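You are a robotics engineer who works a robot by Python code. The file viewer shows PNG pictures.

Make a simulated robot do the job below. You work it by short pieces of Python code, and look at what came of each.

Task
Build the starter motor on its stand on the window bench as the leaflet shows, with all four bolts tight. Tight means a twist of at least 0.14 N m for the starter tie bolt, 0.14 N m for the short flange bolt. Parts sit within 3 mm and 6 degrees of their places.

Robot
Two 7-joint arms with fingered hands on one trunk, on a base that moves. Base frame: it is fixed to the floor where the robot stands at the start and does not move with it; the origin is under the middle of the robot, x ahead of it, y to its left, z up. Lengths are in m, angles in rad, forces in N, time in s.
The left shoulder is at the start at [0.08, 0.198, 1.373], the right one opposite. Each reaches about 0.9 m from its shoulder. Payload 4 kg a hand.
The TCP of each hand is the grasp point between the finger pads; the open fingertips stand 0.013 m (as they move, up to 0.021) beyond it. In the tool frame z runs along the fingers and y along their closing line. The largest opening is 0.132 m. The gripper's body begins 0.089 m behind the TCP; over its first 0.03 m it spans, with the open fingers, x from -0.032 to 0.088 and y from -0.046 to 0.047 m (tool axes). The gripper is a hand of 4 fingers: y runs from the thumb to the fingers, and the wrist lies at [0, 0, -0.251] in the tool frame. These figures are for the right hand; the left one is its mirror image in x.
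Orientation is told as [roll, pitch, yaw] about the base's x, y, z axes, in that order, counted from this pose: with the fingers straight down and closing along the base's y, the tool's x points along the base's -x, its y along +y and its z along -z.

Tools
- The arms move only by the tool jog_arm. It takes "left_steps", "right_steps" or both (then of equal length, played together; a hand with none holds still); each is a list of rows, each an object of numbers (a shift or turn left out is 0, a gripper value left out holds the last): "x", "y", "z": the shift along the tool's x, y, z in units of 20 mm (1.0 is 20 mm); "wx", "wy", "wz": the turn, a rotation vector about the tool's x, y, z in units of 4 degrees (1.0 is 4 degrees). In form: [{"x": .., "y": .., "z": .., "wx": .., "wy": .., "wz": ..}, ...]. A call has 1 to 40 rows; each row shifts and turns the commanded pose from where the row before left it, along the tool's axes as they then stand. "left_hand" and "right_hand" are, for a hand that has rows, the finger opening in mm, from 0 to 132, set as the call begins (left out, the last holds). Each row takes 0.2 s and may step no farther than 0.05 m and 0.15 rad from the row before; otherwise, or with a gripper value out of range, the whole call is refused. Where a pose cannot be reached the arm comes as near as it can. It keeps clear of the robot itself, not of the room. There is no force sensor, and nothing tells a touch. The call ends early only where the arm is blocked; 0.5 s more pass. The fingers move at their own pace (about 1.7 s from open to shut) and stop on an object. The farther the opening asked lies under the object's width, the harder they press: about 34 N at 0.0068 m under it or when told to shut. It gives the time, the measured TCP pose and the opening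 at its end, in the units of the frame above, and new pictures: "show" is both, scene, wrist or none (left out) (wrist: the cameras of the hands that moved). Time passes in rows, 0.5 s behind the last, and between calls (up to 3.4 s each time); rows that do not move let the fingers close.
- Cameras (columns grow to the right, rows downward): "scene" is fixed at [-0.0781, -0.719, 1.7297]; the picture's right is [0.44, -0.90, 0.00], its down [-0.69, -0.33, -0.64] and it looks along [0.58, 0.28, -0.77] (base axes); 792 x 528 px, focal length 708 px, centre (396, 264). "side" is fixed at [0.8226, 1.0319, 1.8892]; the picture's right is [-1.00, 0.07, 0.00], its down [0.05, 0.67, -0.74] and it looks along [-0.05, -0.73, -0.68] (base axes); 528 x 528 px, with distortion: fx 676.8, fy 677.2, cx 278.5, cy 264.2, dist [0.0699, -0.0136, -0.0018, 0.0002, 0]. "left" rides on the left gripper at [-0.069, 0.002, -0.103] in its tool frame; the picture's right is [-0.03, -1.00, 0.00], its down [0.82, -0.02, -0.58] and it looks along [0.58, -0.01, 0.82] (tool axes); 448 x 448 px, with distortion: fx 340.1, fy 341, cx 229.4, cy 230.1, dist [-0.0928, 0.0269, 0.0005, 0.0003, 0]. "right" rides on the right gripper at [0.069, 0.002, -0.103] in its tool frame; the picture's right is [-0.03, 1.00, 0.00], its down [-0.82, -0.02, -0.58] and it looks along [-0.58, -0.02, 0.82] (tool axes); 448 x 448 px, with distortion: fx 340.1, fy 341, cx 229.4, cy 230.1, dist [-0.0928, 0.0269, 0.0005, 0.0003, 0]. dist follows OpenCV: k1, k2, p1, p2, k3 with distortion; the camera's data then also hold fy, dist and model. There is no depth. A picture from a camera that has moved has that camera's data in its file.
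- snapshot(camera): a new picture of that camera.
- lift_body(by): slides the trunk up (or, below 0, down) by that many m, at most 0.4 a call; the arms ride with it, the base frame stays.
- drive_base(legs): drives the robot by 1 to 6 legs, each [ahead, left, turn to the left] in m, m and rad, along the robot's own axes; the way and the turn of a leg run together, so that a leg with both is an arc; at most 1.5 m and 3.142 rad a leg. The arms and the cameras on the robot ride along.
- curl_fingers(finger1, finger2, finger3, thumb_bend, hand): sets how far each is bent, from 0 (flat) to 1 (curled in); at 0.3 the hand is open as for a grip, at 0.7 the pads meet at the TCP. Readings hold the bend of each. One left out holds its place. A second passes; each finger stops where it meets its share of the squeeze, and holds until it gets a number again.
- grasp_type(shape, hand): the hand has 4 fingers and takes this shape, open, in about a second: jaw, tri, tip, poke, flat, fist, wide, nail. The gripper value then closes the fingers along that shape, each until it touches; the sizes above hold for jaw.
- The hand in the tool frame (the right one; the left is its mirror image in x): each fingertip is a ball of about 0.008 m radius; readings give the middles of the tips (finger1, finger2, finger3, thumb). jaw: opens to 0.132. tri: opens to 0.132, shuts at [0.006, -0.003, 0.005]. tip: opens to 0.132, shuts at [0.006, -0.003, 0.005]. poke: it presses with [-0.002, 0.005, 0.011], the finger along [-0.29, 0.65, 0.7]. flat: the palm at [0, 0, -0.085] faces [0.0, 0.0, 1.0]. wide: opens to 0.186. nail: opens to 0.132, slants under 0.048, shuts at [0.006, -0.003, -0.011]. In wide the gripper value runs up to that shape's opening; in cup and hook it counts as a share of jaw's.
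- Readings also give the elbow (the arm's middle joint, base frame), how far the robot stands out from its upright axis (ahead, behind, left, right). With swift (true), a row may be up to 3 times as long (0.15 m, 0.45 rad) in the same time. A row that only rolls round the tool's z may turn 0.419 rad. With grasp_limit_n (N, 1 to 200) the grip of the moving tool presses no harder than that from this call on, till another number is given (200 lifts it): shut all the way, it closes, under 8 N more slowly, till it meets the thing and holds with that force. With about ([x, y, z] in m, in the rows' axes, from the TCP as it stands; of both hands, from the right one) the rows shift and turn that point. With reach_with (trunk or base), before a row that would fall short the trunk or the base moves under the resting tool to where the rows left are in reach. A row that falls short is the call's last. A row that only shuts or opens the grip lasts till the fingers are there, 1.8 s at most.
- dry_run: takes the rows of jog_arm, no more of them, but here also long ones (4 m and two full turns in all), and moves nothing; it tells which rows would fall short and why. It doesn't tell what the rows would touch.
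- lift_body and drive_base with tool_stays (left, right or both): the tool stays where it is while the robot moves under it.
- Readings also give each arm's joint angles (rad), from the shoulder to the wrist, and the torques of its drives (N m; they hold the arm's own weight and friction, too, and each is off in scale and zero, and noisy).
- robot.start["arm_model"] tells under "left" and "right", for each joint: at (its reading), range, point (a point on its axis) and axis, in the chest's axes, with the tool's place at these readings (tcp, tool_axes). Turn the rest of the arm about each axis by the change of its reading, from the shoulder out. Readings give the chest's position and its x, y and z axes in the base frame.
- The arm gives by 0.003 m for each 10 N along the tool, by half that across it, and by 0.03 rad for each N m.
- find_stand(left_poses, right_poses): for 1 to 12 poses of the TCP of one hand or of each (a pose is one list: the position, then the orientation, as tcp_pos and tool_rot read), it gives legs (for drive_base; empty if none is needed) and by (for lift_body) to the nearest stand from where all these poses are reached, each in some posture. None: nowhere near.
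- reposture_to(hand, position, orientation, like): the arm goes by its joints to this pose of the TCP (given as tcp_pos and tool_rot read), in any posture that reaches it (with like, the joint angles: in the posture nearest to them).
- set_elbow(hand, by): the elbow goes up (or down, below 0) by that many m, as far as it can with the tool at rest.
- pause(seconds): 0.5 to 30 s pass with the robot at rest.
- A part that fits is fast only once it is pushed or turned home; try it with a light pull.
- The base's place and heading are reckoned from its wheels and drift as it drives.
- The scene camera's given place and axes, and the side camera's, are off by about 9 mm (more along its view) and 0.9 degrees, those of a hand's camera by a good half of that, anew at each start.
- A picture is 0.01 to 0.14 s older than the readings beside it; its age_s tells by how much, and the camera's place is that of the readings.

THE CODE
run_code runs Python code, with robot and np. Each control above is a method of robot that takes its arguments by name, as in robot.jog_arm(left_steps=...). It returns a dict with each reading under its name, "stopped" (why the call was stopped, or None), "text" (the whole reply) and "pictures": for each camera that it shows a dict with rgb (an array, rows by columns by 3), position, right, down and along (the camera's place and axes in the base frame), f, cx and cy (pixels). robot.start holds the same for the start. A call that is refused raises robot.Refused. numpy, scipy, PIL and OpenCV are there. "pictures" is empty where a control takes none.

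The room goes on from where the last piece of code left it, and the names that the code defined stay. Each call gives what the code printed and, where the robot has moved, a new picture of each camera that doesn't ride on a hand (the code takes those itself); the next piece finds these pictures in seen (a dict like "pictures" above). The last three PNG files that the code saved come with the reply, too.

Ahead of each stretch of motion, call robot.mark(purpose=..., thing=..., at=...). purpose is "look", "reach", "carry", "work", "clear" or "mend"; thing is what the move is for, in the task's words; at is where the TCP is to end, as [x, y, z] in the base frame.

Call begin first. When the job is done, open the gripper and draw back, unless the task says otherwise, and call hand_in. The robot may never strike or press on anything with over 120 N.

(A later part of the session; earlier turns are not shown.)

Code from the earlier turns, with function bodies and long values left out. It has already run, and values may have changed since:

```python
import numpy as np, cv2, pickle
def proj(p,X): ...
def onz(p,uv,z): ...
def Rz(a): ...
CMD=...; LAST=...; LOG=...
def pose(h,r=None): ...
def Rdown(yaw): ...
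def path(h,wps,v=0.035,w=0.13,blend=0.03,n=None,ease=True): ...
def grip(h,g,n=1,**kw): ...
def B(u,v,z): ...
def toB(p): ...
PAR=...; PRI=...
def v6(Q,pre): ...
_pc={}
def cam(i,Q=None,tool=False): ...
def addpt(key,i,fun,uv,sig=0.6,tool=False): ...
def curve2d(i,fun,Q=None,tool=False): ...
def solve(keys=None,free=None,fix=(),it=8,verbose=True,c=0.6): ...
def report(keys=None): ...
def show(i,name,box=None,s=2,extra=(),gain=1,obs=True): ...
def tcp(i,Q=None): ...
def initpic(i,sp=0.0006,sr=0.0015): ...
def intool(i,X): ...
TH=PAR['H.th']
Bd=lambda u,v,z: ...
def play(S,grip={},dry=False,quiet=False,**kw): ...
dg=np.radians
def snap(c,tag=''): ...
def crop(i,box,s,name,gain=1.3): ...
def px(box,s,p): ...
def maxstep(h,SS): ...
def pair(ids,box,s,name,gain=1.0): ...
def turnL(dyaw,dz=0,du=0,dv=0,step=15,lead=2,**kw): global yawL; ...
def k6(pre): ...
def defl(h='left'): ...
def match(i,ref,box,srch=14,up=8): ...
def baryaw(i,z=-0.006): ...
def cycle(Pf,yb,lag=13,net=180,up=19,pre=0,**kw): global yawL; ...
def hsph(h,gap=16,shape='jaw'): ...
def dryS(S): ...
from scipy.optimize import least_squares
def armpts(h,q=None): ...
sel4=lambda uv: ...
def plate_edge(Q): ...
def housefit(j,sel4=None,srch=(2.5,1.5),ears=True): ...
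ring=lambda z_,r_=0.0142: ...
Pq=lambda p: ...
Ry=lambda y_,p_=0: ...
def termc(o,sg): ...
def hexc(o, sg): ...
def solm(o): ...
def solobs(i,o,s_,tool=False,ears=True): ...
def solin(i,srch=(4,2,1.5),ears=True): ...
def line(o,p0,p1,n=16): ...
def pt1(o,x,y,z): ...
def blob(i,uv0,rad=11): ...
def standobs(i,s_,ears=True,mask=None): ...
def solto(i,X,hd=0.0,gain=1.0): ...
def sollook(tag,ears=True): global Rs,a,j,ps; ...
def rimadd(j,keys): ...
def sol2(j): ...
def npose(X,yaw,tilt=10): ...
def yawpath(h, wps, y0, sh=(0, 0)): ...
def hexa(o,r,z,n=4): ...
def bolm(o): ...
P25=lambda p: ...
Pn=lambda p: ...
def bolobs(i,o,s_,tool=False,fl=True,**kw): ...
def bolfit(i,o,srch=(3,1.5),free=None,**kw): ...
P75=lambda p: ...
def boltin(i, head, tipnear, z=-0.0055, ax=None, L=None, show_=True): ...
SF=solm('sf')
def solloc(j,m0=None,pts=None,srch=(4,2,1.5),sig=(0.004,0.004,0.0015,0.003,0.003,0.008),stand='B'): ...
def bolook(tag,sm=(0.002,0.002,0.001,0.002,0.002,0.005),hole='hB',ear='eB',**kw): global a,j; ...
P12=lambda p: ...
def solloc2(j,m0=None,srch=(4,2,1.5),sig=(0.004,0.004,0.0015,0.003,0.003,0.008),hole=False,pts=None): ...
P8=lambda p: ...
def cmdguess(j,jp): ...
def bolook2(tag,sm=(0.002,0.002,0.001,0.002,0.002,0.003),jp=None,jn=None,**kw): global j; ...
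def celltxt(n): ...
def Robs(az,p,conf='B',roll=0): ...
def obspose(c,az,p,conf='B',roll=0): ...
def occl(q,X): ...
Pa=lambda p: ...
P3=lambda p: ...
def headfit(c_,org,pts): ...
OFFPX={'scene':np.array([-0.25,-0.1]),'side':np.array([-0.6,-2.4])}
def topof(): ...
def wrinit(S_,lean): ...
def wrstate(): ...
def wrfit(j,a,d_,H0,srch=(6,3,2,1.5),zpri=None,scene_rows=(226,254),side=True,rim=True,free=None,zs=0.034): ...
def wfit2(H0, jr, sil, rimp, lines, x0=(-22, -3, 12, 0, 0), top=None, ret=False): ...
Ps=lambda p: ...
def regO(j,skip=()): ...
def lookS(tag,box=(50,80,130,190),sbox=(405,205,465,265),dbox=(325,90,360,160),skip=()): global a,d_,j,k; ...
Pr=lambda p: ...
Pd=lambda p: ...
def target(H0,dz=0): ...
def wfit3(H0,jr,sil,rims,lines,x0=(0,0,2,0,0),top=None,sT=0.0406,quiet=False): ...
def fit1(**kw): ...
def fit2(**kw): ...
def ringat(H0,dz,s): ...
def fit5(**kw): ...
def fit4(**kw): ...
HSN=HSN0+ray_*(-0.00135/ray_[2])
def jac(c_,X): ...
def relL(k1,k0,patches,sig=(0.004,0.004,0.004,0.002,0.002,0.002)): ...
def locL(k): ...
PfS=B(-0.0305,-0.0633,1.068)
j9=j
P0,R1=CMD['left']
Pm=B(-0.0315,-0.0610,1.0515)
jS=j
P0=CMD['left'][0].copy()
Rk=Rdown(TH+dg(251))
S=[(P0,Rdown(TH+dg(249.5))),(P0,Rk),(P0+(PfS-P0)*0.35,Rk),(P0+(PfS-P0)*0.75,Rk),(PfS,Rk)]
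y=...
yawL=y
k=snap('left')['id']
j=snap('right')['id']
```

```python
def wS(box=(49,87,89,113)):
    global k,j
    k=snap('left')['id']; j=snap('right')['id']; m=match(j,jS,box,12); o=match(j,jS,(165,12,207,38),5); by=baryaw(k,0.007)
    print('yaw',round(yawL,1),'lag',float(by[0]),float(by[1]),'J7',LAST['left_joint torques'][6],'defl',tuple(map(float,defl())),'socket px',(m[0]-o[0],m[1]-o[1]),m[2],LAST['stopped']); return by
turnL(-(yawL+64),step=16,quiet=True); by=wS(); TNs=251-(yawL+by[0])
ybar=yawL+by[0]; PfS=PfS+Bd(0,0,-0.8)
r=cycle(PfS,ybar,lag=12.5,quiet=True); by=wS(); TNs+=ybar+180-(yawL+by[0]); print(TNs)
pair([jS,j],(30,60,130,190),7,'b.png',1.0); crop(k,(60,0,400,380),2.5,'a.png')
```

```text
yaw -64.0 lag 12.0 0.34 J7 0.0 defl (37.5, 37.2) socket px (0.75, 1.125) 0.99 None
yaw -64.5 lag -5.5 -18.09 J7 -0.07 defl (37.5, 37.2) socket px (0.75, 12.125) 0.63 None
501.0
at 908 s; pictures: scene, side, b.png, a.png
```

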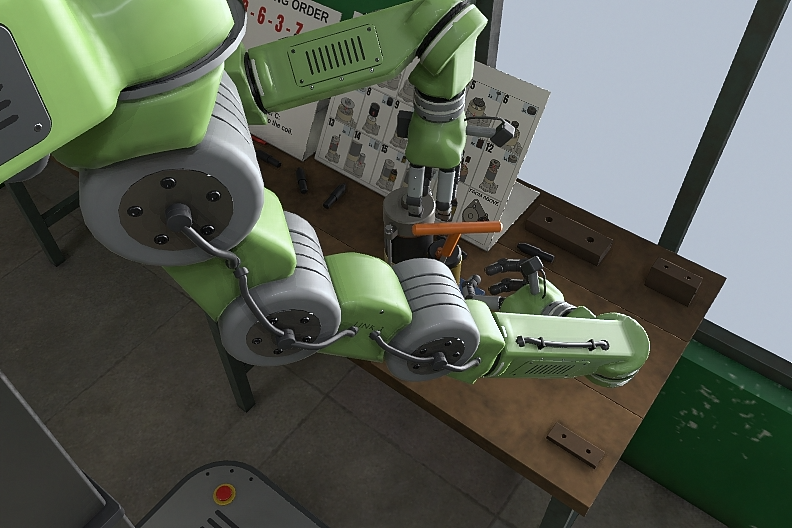

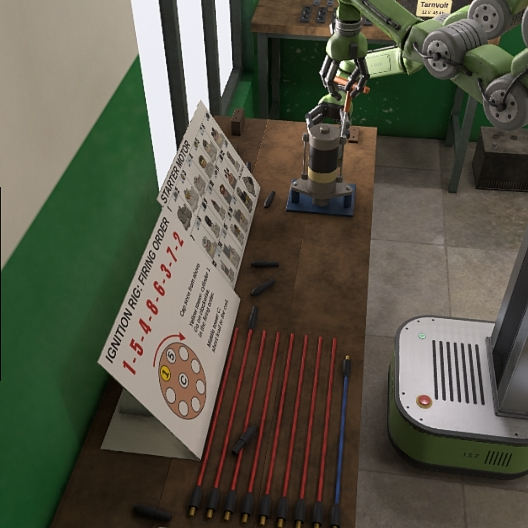

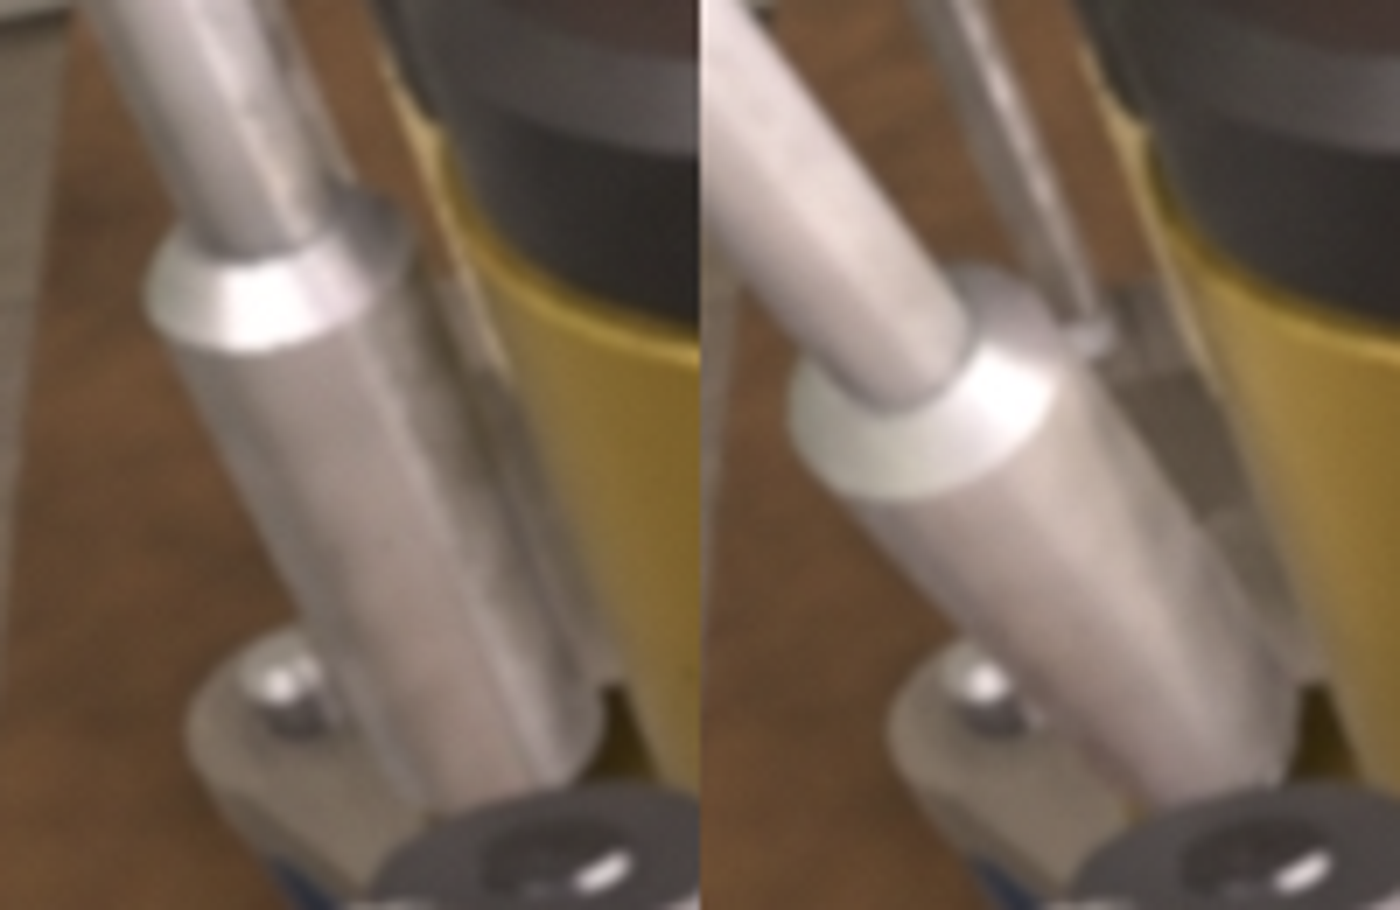

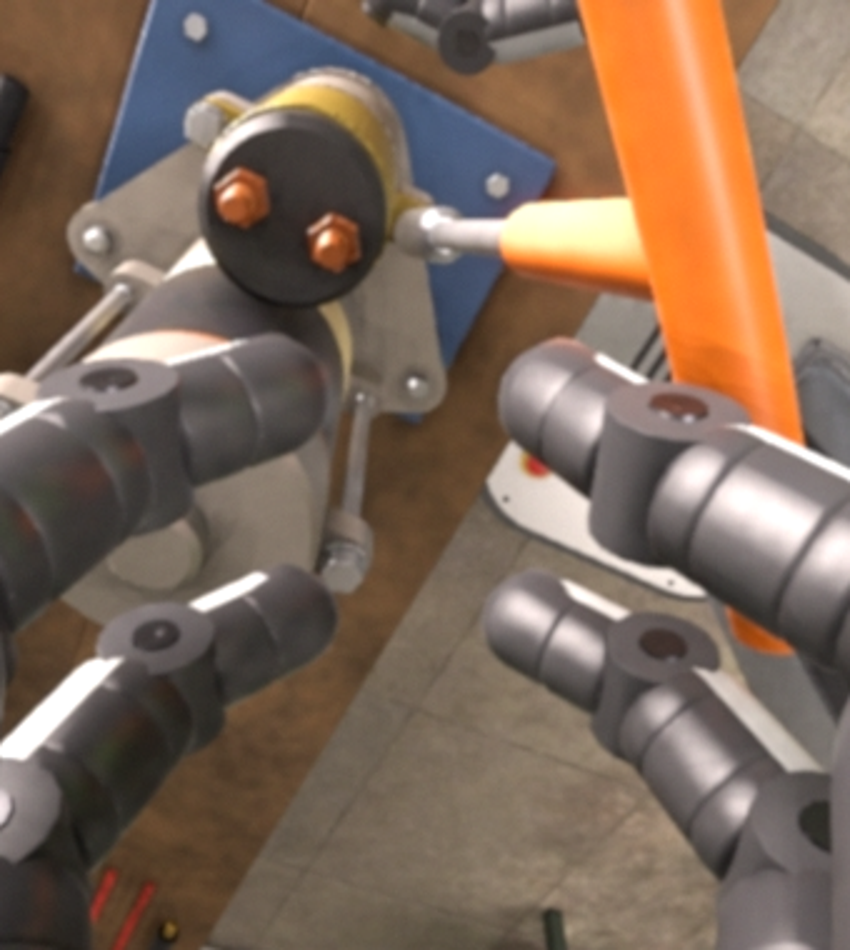

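```python
jL0,kL0=j,k
k=snap('left','lean')['id']; j=snap('right','lean')['id']; a=snap('scene','lean')['id']; d_=snap('side','lean')['id']
print(LAST['t'],match(j,jL0,(40,95,85,135),12),match(k,kL0,(255,72,300,115),12)); regO(j,skip=('pinN',))
crop(j,(0,40,140,190),7,'a.png',1.0); crop(a,(390,180,520,290),8,'b.png',1.3); crop(d_,(320,55,390,160),10,'c.png',1.3)
```

```text
907.9 (0.0, 0.0, 1.0) (0.0, 0.0, 1.0)
[('nutA', 0.875, 2.375, 0.99), ('nutB', 1.0, 2.375, 0.97), ('sb', 0.125, 0.875, 0.99), ('pinF', 0.375, 1.25, 0.99), ('tieF', 0.375, 1.125, 1.0), ('leaf', 0.125, 1.0, 1.0), ('boot', 0.25, 0.75, 1.0), ('earF', 0.375, 1.5, 0.99)]
nutA@813:0.03/2 nutB@813:0.03/2 sb@813:0.09/2 pinF@813:0.15/2 tieF@813:0.12/2 leaf@813:0.07/2 boot@813:0.10/2 earF@813:0.10/2
observer moved [-0.03  0.41  0.67  0.2  -0.31  0.3 ]
at 908 s; pictures: a.png, b.png, c.png
```

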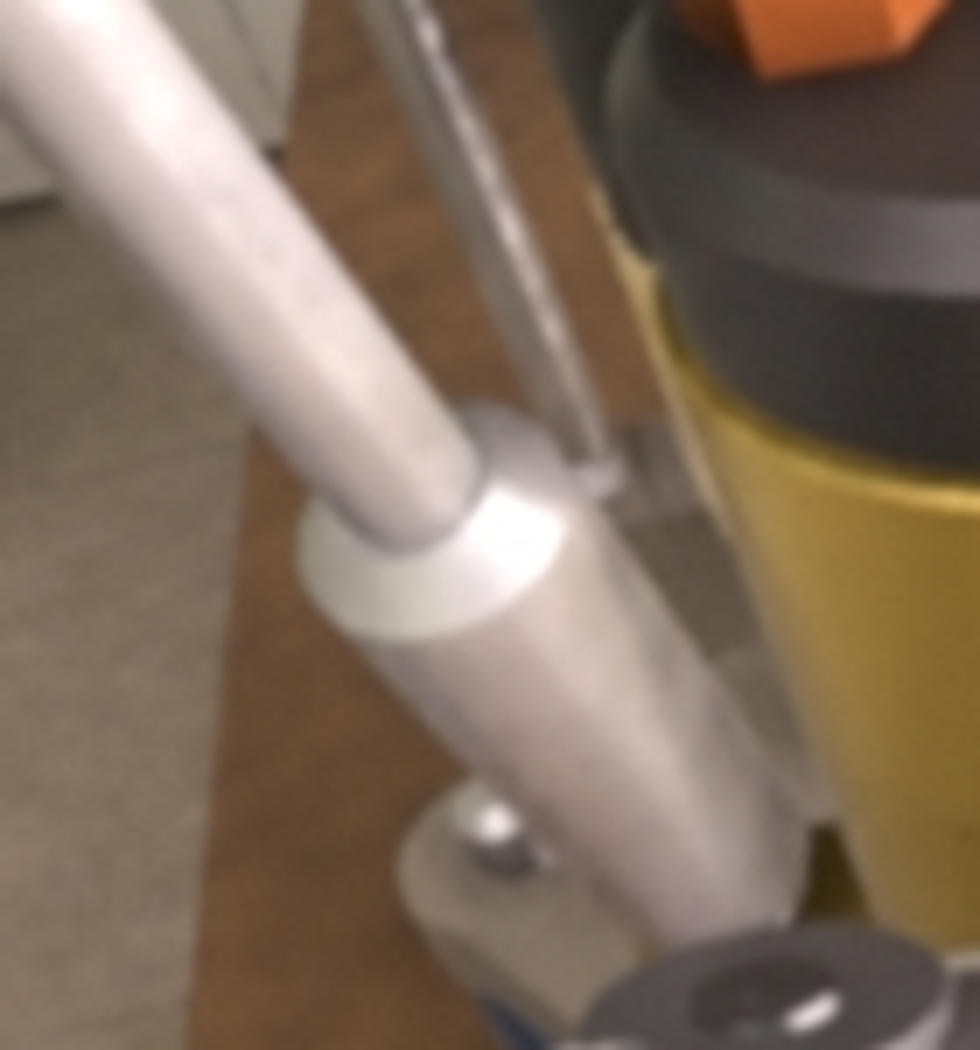

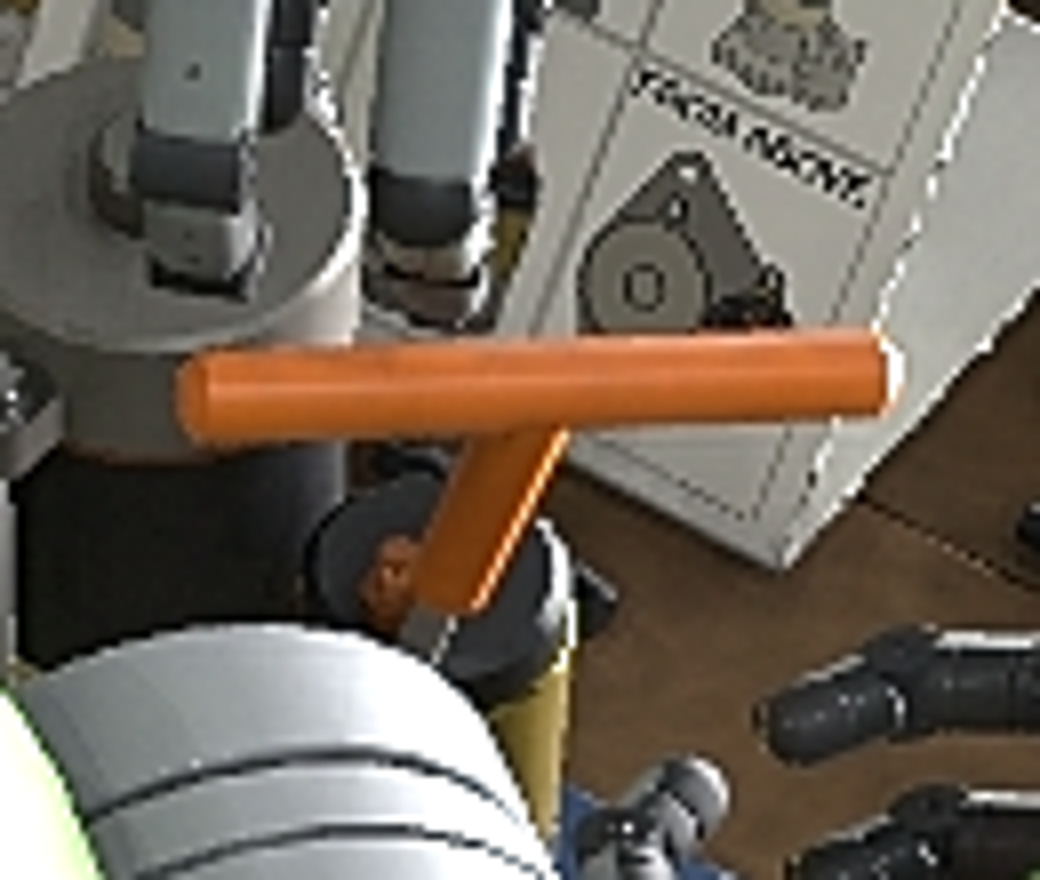

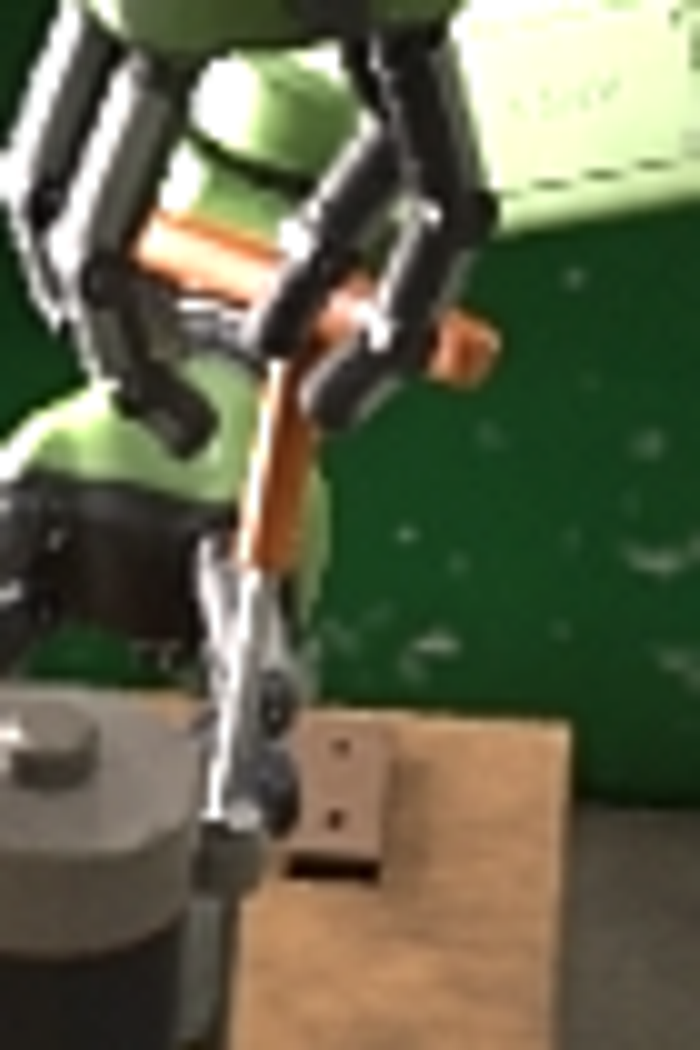

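```python
kW,jW,aW,dW=k,j,a,d_
print([(p['id'],p['cam'],p['tag']) for p in LOG[803:816]])
def barfit(i):
    im=LOG[i]['rgb'].astype(float); ct=cam(i,tool=True); E=[]
    for y in list(range(60,125,6))+list(range(275,310,6)):
        a_=im[y-1:y+2].mean(0); m=((a_[:,0]-a_[:,2])>45)&(a_[:,0]>90)&((a_[:,1]-a_[:,2])>8); xs=np.where(m[120:330])[0]+120
        if len(xs)<15: continue
        xs=max(np.split(xs,np.where(np.diff(xs)>6)[0]+1),key=len)
        if 25<len(xs)<75: E+=[(xs[0]-0.5,y),(xs[-1]+0.5,y)]
    D=np.array([onz(ct,p,0.05)-ct['position'] for p in E]); D/=np.linalg.norm(D,axis=1)[:,None]
    def f_(x):
        ax=np.array([1,x[2],x[3]]); n=np.cross(D,ax); n/=np.linalg.norm(n,axis=1)[:,None]; return (np.abs(n@(np.array([0,x[0],x[1]])-ct['position']))-0.0075)*1000
    s_=least_squares(f_,[0,0.005,-0.2,0],loss='soft_l1',f_scale=0.2); return np.round(s_.x[:2]*1000,1),np.round(np.degrees(s_.x[2:]),1),round(float(np.median(np.abs(s_.fun))),2)
ids=[p['id'] for p in LOG[566:660] if p['cam']=='left'][:14:2]+[800,806,808]
for i in ids:
    try: print(i,LOG[i]['cam'],np.round(toB(LOG[i]['cmd'][0]),4),barfit(i))
    except Exception as e: print(i,e)
pair([ids[2],808],(60,0,400,380),2.2,'a.png')
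```

```text
[(803, 'side', 's9'), (804, 'right', 'near seated'), (805, 'left', ''), (806, 'left', ''), (807, 'right', ''), (808, 'left', ''), (809, 'right', ''), (810, 'left', ''), (811, 'right', ''), (812, 'left', 'lean'), (813, 'right', 'lean'), (814, 'scene', 'lean'), (815, 'side', 'lean')]
569 left [-0.0493  0.      1.1722] (array([-0.6,  1.4]), array([-12.7,  -1.1]), 0.09)
575 left [-0.0493  0.      1.1714] (array([-0.6,  0.4]), array([-11.8,  -1.1]), 0.08)
579 left [-0.0493  0.      1.1705] (array([-0.6,  0.2]), array([-11.8,  -1.5]), 0.11)
583 left [-0.0493  0.      1.1701] (array([-0.7,  0.1]), array([-11.3,   0. ]), 0.09)
587 left [-0.0493  0.      1.1701] (array([-1. ,  0.6]), array([-12.1,  -4.9]), 0.1)
591 left [-0.0493  0.      1.1701] (array([-0.4,  3.7]), array([-11.9,  -1.1]), 0.07)
596 left [-0.0493  0.      1.1701] (array([-0.5,  1.8]), array([-14.1,  -1.3]), 0.09)
800 left [-0.0329 -0.0576  1.0546] (array([ 2.1, -5.4]), array([ -4.7, -11.6]), 0.14)
806 left [-0.0305 -0.0633  1.068 ] (array([ 2.2, 13.7]), array([-13.5,   0.3]), 0.18)
808 left [-0.0305 -0.0633  1.068 ] (array([-0.5,  0.2]), array([-12.3,  -1. ]), 0.12)
at 908 s; pictures: a.png
```

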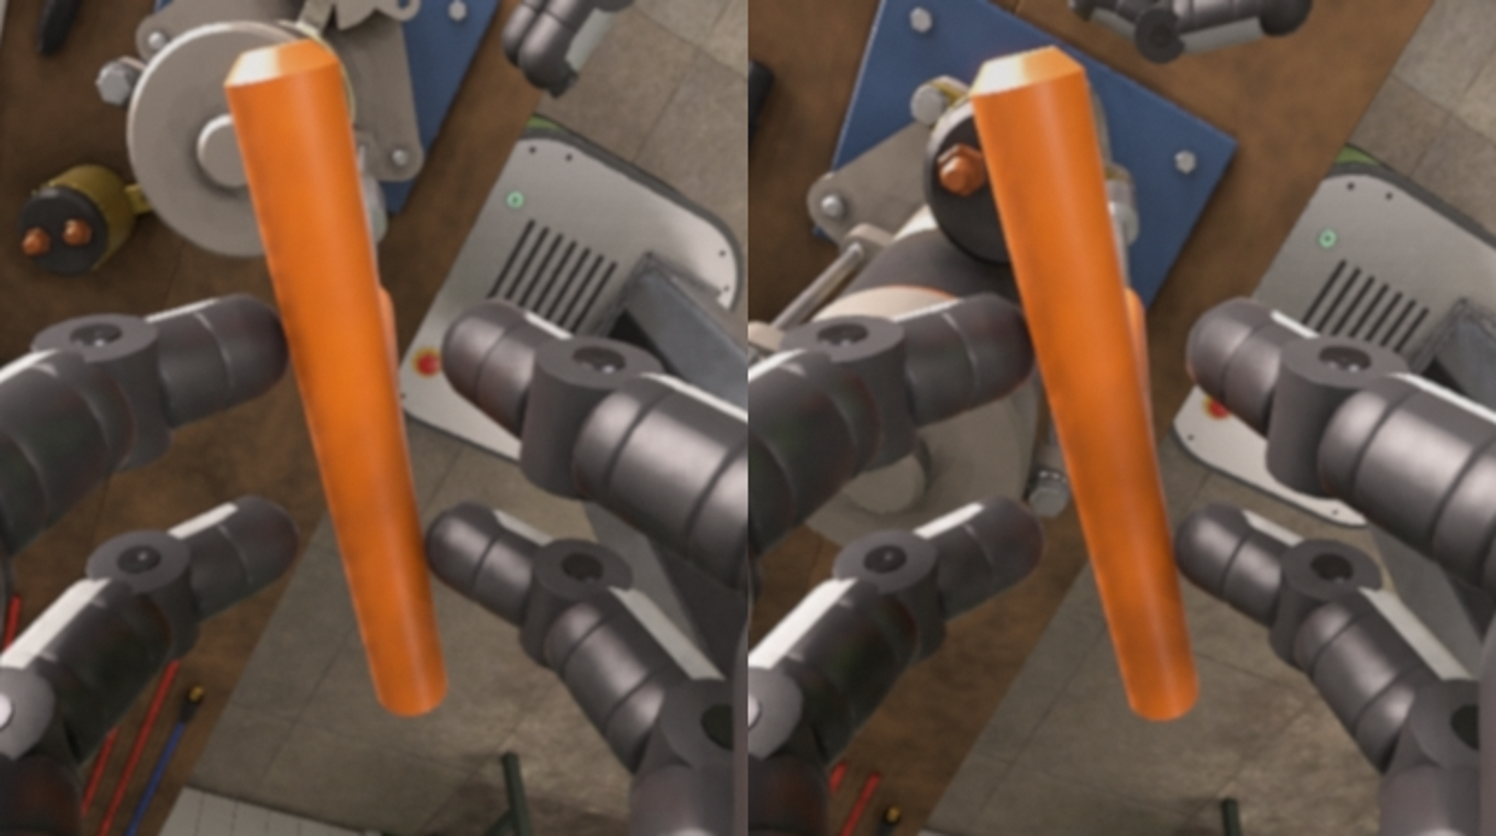

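```python
def wpose6(q,H0):
    S_=H0+Bd(*q[:3]); ax_=Bd(np.tan(dg(q[3])),np.tan(dg(q[4])),1); ax_/=np.linalg.norm(ax_); b=Rz(TH+dg(q[5]))@np.array([1.,0,0]); b=b-ax_*(b@ax_)/1; b/=np.linalg.norm(b); return S_,ax_,b
def wfit6(H0,L,q0,pri=((0,0,-5),(1,1,1.5))):
    # L: (picture, along bar, up the wrench, px, mode, weight); mode 'p' point, 's' on the shaft's line, 'b' on the bar's line
    def f_(q):
        S_,ax_,b=wpose6(q,H0); out=[]
        for i_,t,s,p,md,w_ in L:
            cc=cam(i_); X=S_+s*ax_+t*b; u0=np.array(proj(cc,X)).ravel(); e=u0+OFFPX.get(LOG[i_]['cam'],0)-np.array(p)
            if md=='p': out+=list(e*w_)
            else:
                t_=np.array(proj(cc,X+0.005*(ax_ if md=='s' else b))).ravel()-u0; t_/=np.linalg.norm(t_); out.append(w_*(e[0]*t_[1]-e[1]*t_[0]))
        return out+list((q[:3]-np.array(pri[0]))/np.array(pri[1]))
    r_=least_squares(f_,q0); print(np.round(r_.x,1),'res',np.round(r_.fun,1)); return r_.x
initpic(kW); A8=lambda p:px((390,180),8,p); J7=lambda p:px((0,40),7,p); K25=lambda p:px((60,0),2.5,p); D10=lambda p:px((320,55),10,p)
L_=[(aW,-0.059,0.19,A8((192,397)),'p',1),(aW,0.059,0.19,A8((893,371)),'p',1),(aW,0,0.124,A8((449,596)),'p',1),
 (jW,0,0.040,J7((440,522)),'p',0.5),(jW,0,0.068,J7((75,70)),'s',0.5),(jW,0,0.01,J7((690,800)),'s',0.5),
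 (kW,0,0.124,K25((515,237)),'p',0.4),(kW,0.04,0.19,K25((652,10)),'b',0.4),(kW,0.0,0.19,K25((730,370)),'b',0.4),(kW,-0.059,0.19,K25((762,640)),'p',0.2),
 (dW,-0.059,0.19,D10((478,350)),'p',0.7),(dW,0,0.124,D10((268,556)),'p',0.7)]
qW=wfit6(HSN,L_,[0,0,-5,-4,-13,-55]); SW,axW,bW=wpose6(qW,HSN); TW=SW+0.19*axW
print('bar centre',toB(TW),'lean',np.degrees(np.arccos(axW[2])),'bar dir',Rz(-TH)@bW,'in left tool',np.round(intool(kW,TW)*1000,1))
WL=[SW+np.linspace(0,0.19,20)[:,None]*axW,TW+np.linspace(-0.06,0.06,13)[:,None]*bW]
show(kW,'a.png',None,2.2,extra=WL,obs=False); show(aW,'b.png',(390,180,520,290),8,extra=WL,obs=False,gain=1.3)
```

```text
[  0.7   0.3  -5.   -4.8 -15.9 -46. ] res [-0.5 -0.3 -0.8  1.2  0.3 -2.7  0.2 -0.1 -0.7  1.4  3.2 -0.5  0.6  0.3  1.1 -1.6 -0.5  0.8 -0.4  0.4  0.7  0.3 -0. ]
bar centre [-0.0522 -0.1183  1.0574] lean 16.590307224095618 bar dir [ 0.7133 -0.6875 -0.1363] in left tool [-39.2 -35.8  10.6]
at 908 s; pictures: a.png, b.png
```

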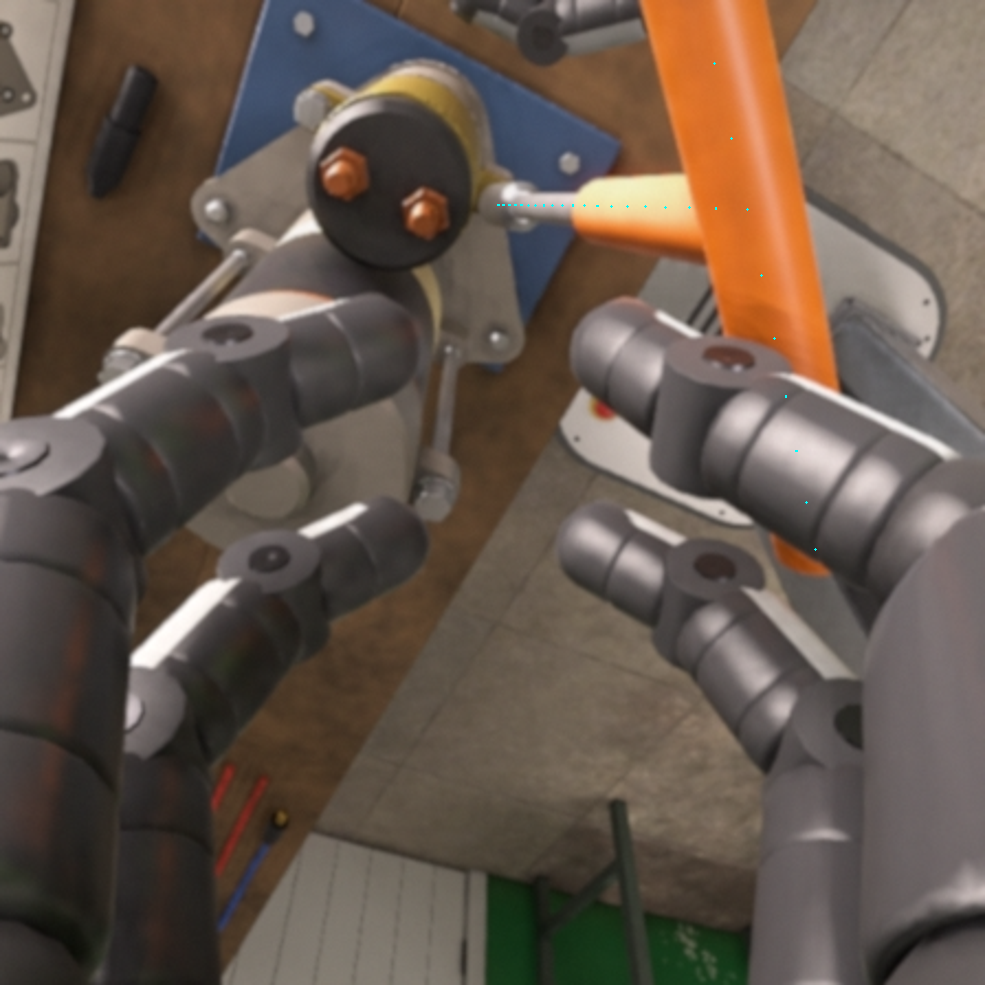

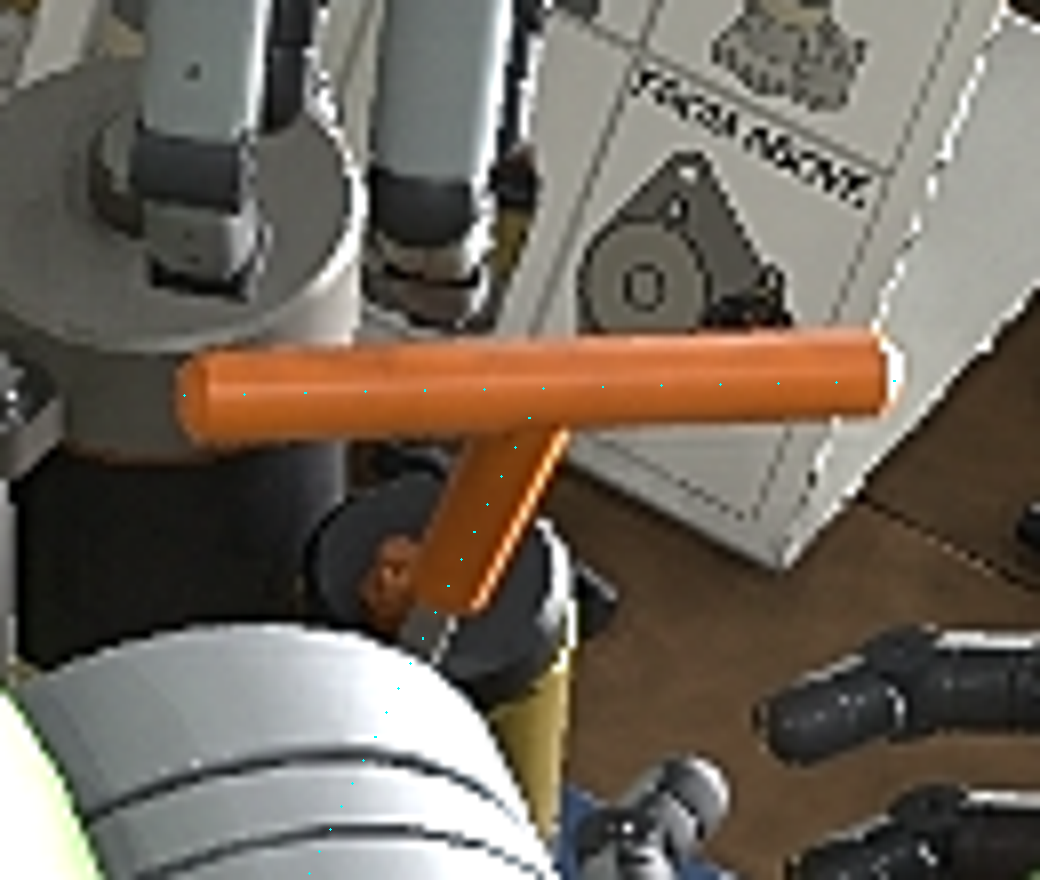

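```python
RW=np.c_[-bW,np.cross(-axW,-bW),-axW]; print(np.linalg.det(RW))
OFFL=pose('left')[0]-CMD['left'][0]; print(OFFL)
PWh=TW-RW@[0,0,0.031]-OFFL; P0,R_=CMD['left']
S=path('left',[(P0+Bd(3,3,24),R_),(PWh+Bd(0,5,6),RW),(PWh,RW)],v=0.014,w=0.06,blend=0.006); print(len(S),maxstep('left',S))
sp=hsph('left',22); BP=np.vstack([TW+np.linspace(-0.055,0.055,40)[:,None]*bW,SW+np.linspace(0.1,0.19,20)[:,None]*axW])
print('gap to the bar',[round(float((np.linalg.norm((P+OFFL+sp[:,:3]@Rr.T)[:,None]-BP[None],axis=2).min(1)-sp[:,3]-0.0075).min()*1000),1) for P,Rr in [CMD['left']]+S])
r=dryS({'left':S+[(PWh+RW@[0,0,0.045],RW)]})
```

```text
0.9999999999999998
[-0.0074 -0.0035  0.0013]
13 [np.float64(0.010031966017135935), np.float64(0.05844406078694362)]
gap to the bar [4.9, 7.5, 12.5, 19.8, 19.9, 16.0, 13.1, 11.1, 9.6, 10.6, 13.8, 17.0, 17.1, 16.7]
every row is in reach
at 908 s; pictures: scene, side
```

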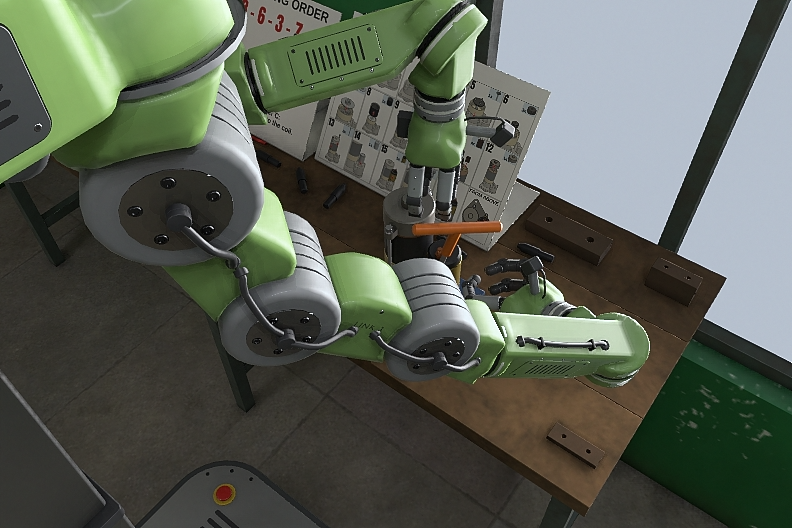

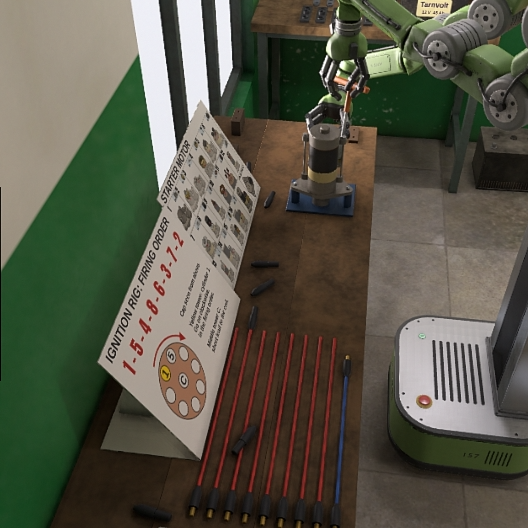

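```python
robot.mark(purpose='mend',thing='socket wrench leaning on the bolt',at=(PWh+RW@[0,0,0.045]).tolist())
r=play({'left':S})
k=snap('left','over lean')['id']; j=snap('right')['id']; a=snap('scene')['id']; initpic(k)
print('wrench moved',match(j,jW,(40,95,85,135),8),'obs',match(j,jW,(165,12,207,38),5),np.round(intool(k,TW)*1000,1),LAST['left_joint angles'])
show(k,'a.png',None,2.2,extra=WL,obs=False)
```

```text
left pos [ 0.5216 -0.5236  1.0881] rpy [ 0.252  0.135 -0.977] | meas-cmd mm [-7.6 -2.2  2.3] mrad [-3.7  2.3 -6.4] w 0.0222 t 910.8
wrench moved (-0.875, 0.875, 0.99) obs (-0.625, 0.0, 0.99) [-0.4 -2.1 30.9] [-0.976, 0.773, 0.74, 0.208, 1.976, 2.431, -2.372]
at 911 s; pictures: scene, side, a.png
```

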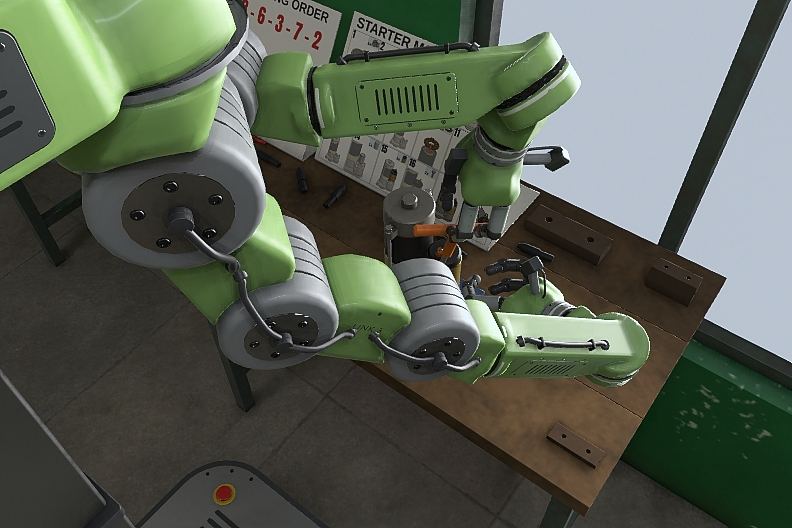

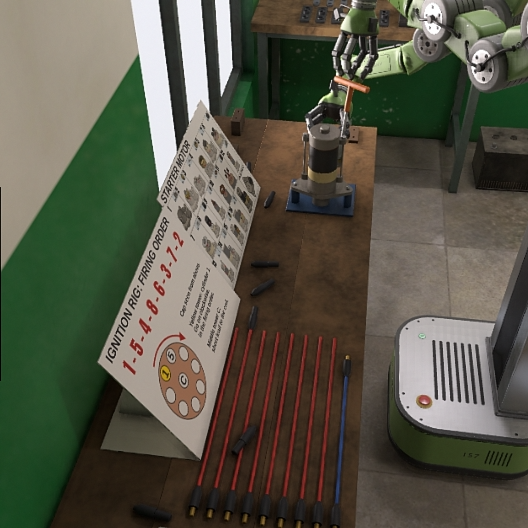

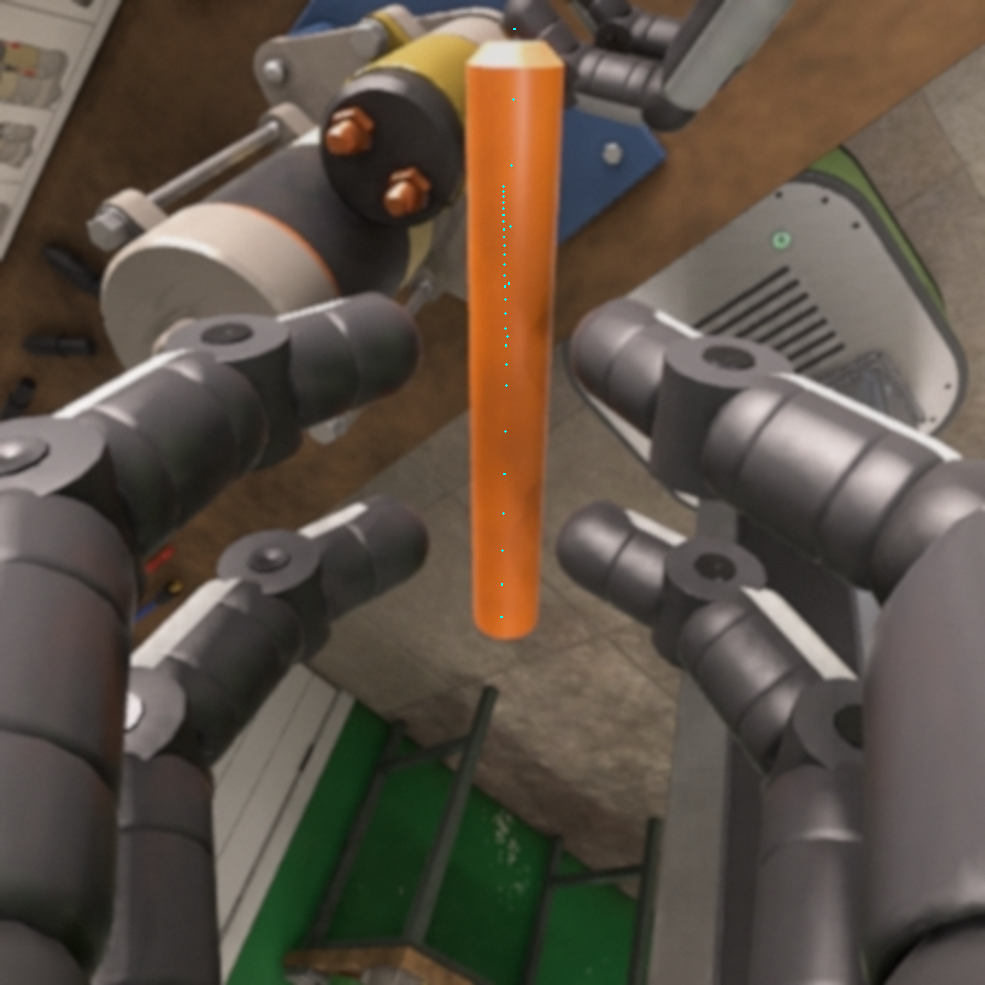

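```python
ct=cam(k,tool=True); K22=lambda p:px((0,0),2.2,p)
def barends(i,sil,far,nearrim,x0=(0,-2,30,0,0)):
    ct=cam(i,tool=True); cp_=np.array(ct['position'])
    def f_(x):
        C_=x[:3]/1000; ax=np.array([1,np.tan(dg(x[3])),np.tan(dg(x[4]))]); ax/=np.linalg.norm(ax); out=[]
        for p in sil:
            d=onz(ct,p,0.05)-cp_; n=np.cross(d,ax); n/=np.linalg.norm(n); out.append((abs(n@(C_-cp_))-0.0075)*1000)
        e1=np.cross([0,1,0],ax); e1/=np.linalg.norm(e1); e1*=-np.sign(e1[2])
        out.append((np.array(proj(ct,C_-0.057*ax+0.0075*e1)).ravel()[1]-nearrim)*0.4)
        out.append((np.array(proj(ct,C_+0.057*ax+0.0075*e1)).ravel()[1]-far)*0.7); out.append(x[4]/3)
        return out
    s_=least_squares(f_,np.array(x0,float)); print(np.round(s_.x,1),np.round(s_.fun,2)); return s_.x
xb=barends(k,[K22(p) for p in ((467,80),(563,80),(469,260),(555,260),(473,600),(540,600))],K22((505,640))[1],K22((514,68))[1])
print('check on the caged picture'); P2=lambda p:px((0,0),2,p)
_=barends(776,[P2(p) for p in ((333,130),(463,130),(372,370),(473,370),(425,690),(494,690))],P2((460,720))[1],P2((398,124))[1],x0=(0,2,-9,-4,0))
_=barends(788,[P2((p[0]-896,p[1])) for p in ((1222,60),(1355,60),(1270,370),(1372,370),(1318,680),(1388,680))],P2((460,706))[1],P2((398,52))[1],x0=(0,2,-9,-4,0))
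print(LAST['t'])
```

```text
[ 1.4 -2.7 29.4 -0.9 -0.1] [-0.06 -0.06 -0.03 -0.04  0.25  0.25 -0.01  0.02 -0.04]
check on the caged picture
[ 5.   2.  -9.4 -5.4  1.3] [ 0.31  0.5   0.09 -0.18 -0.06  0.01 -0.02  0.05  0.43]
[ -2.1   2.5 -10.3  -5.2   0.6] [ 0.25  0.16 -0.08  0.06 -0.13 -0.17 -0.    0.01  0.2 ]
910.8
at 911 s; pictures: none, as the robot has not moved
```

```python
P0,R_=CMD['left']; P1=P0+R_@np.array([0.0012,-0.0027,0.0432])
S=[(P0+R_@np.array([0.0012*min(1,2.5*f),-0.0027*min(1,2.5*f),0.0432*f]),R_) for f in (0.08,0.25,0.48,0.71,0.9,1.0)]
play({'left':S},{'left':36},grasp_limit_n=7)
k=snap('left','around lean')['id']; j=snap('right')['id']; print('wrench moved',match(j,jW,(40,95,85,135),8),'obs',match(j,jW,(165,12,207,38),5),baryaw(k,-0.014)); kk=k
grip('left',0,grasp_limit_n=7)
k=snap('left','caged lean')['id']; j=snap('right')['id']; print('wrench moved',match(j,jW,(40,95,85,135),8),'obs',match(j,jW,(165,12,207,38),5),baryaw(k,-0.014))
pair([kk,k],(0,0,448,448),2,'a.png'); pair([jW,j],(0,40,140,190),5,'b.png')
```

```text
left pos [ 0.5241 -0.5149  1.044 ] rpy [ 0.25   0.135 -0.977] | meas-cmd mm [-8.  -3.9  0.1] mrad [-4.8  4.  -6.1] w 0.0355 t 912.4
wrench moved (-0.375, 0.875, 0.99) obs (-0.25, 0.125, 1.0) (np.float64(0.9), np.float64(0.28))
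left pos [ 0.5243 -0.5148  1.0437] rpy [ 0.251  0.133 -0.978] | meas-cmd mm [-7.8 -3.8 -0.2] mrad [-5.9  2.  -7.3] w 0.0 t 914.1
tips [[-18.2, 6.3, 6.0], [18.2, 5.9, 4.8], [18.0, -7.3, 4.5], [-19.4, -6.1, 5.9]] [0.7, 0.71, 0.7, 0.7]
wrench moved (-0.375, 0.875, 0.99) obs (-0.125, 0.125, 1.0) (np.float64(0.9), np.float64(0.22))
at 914 s; pictures: scene, side, a.png, b.png
```

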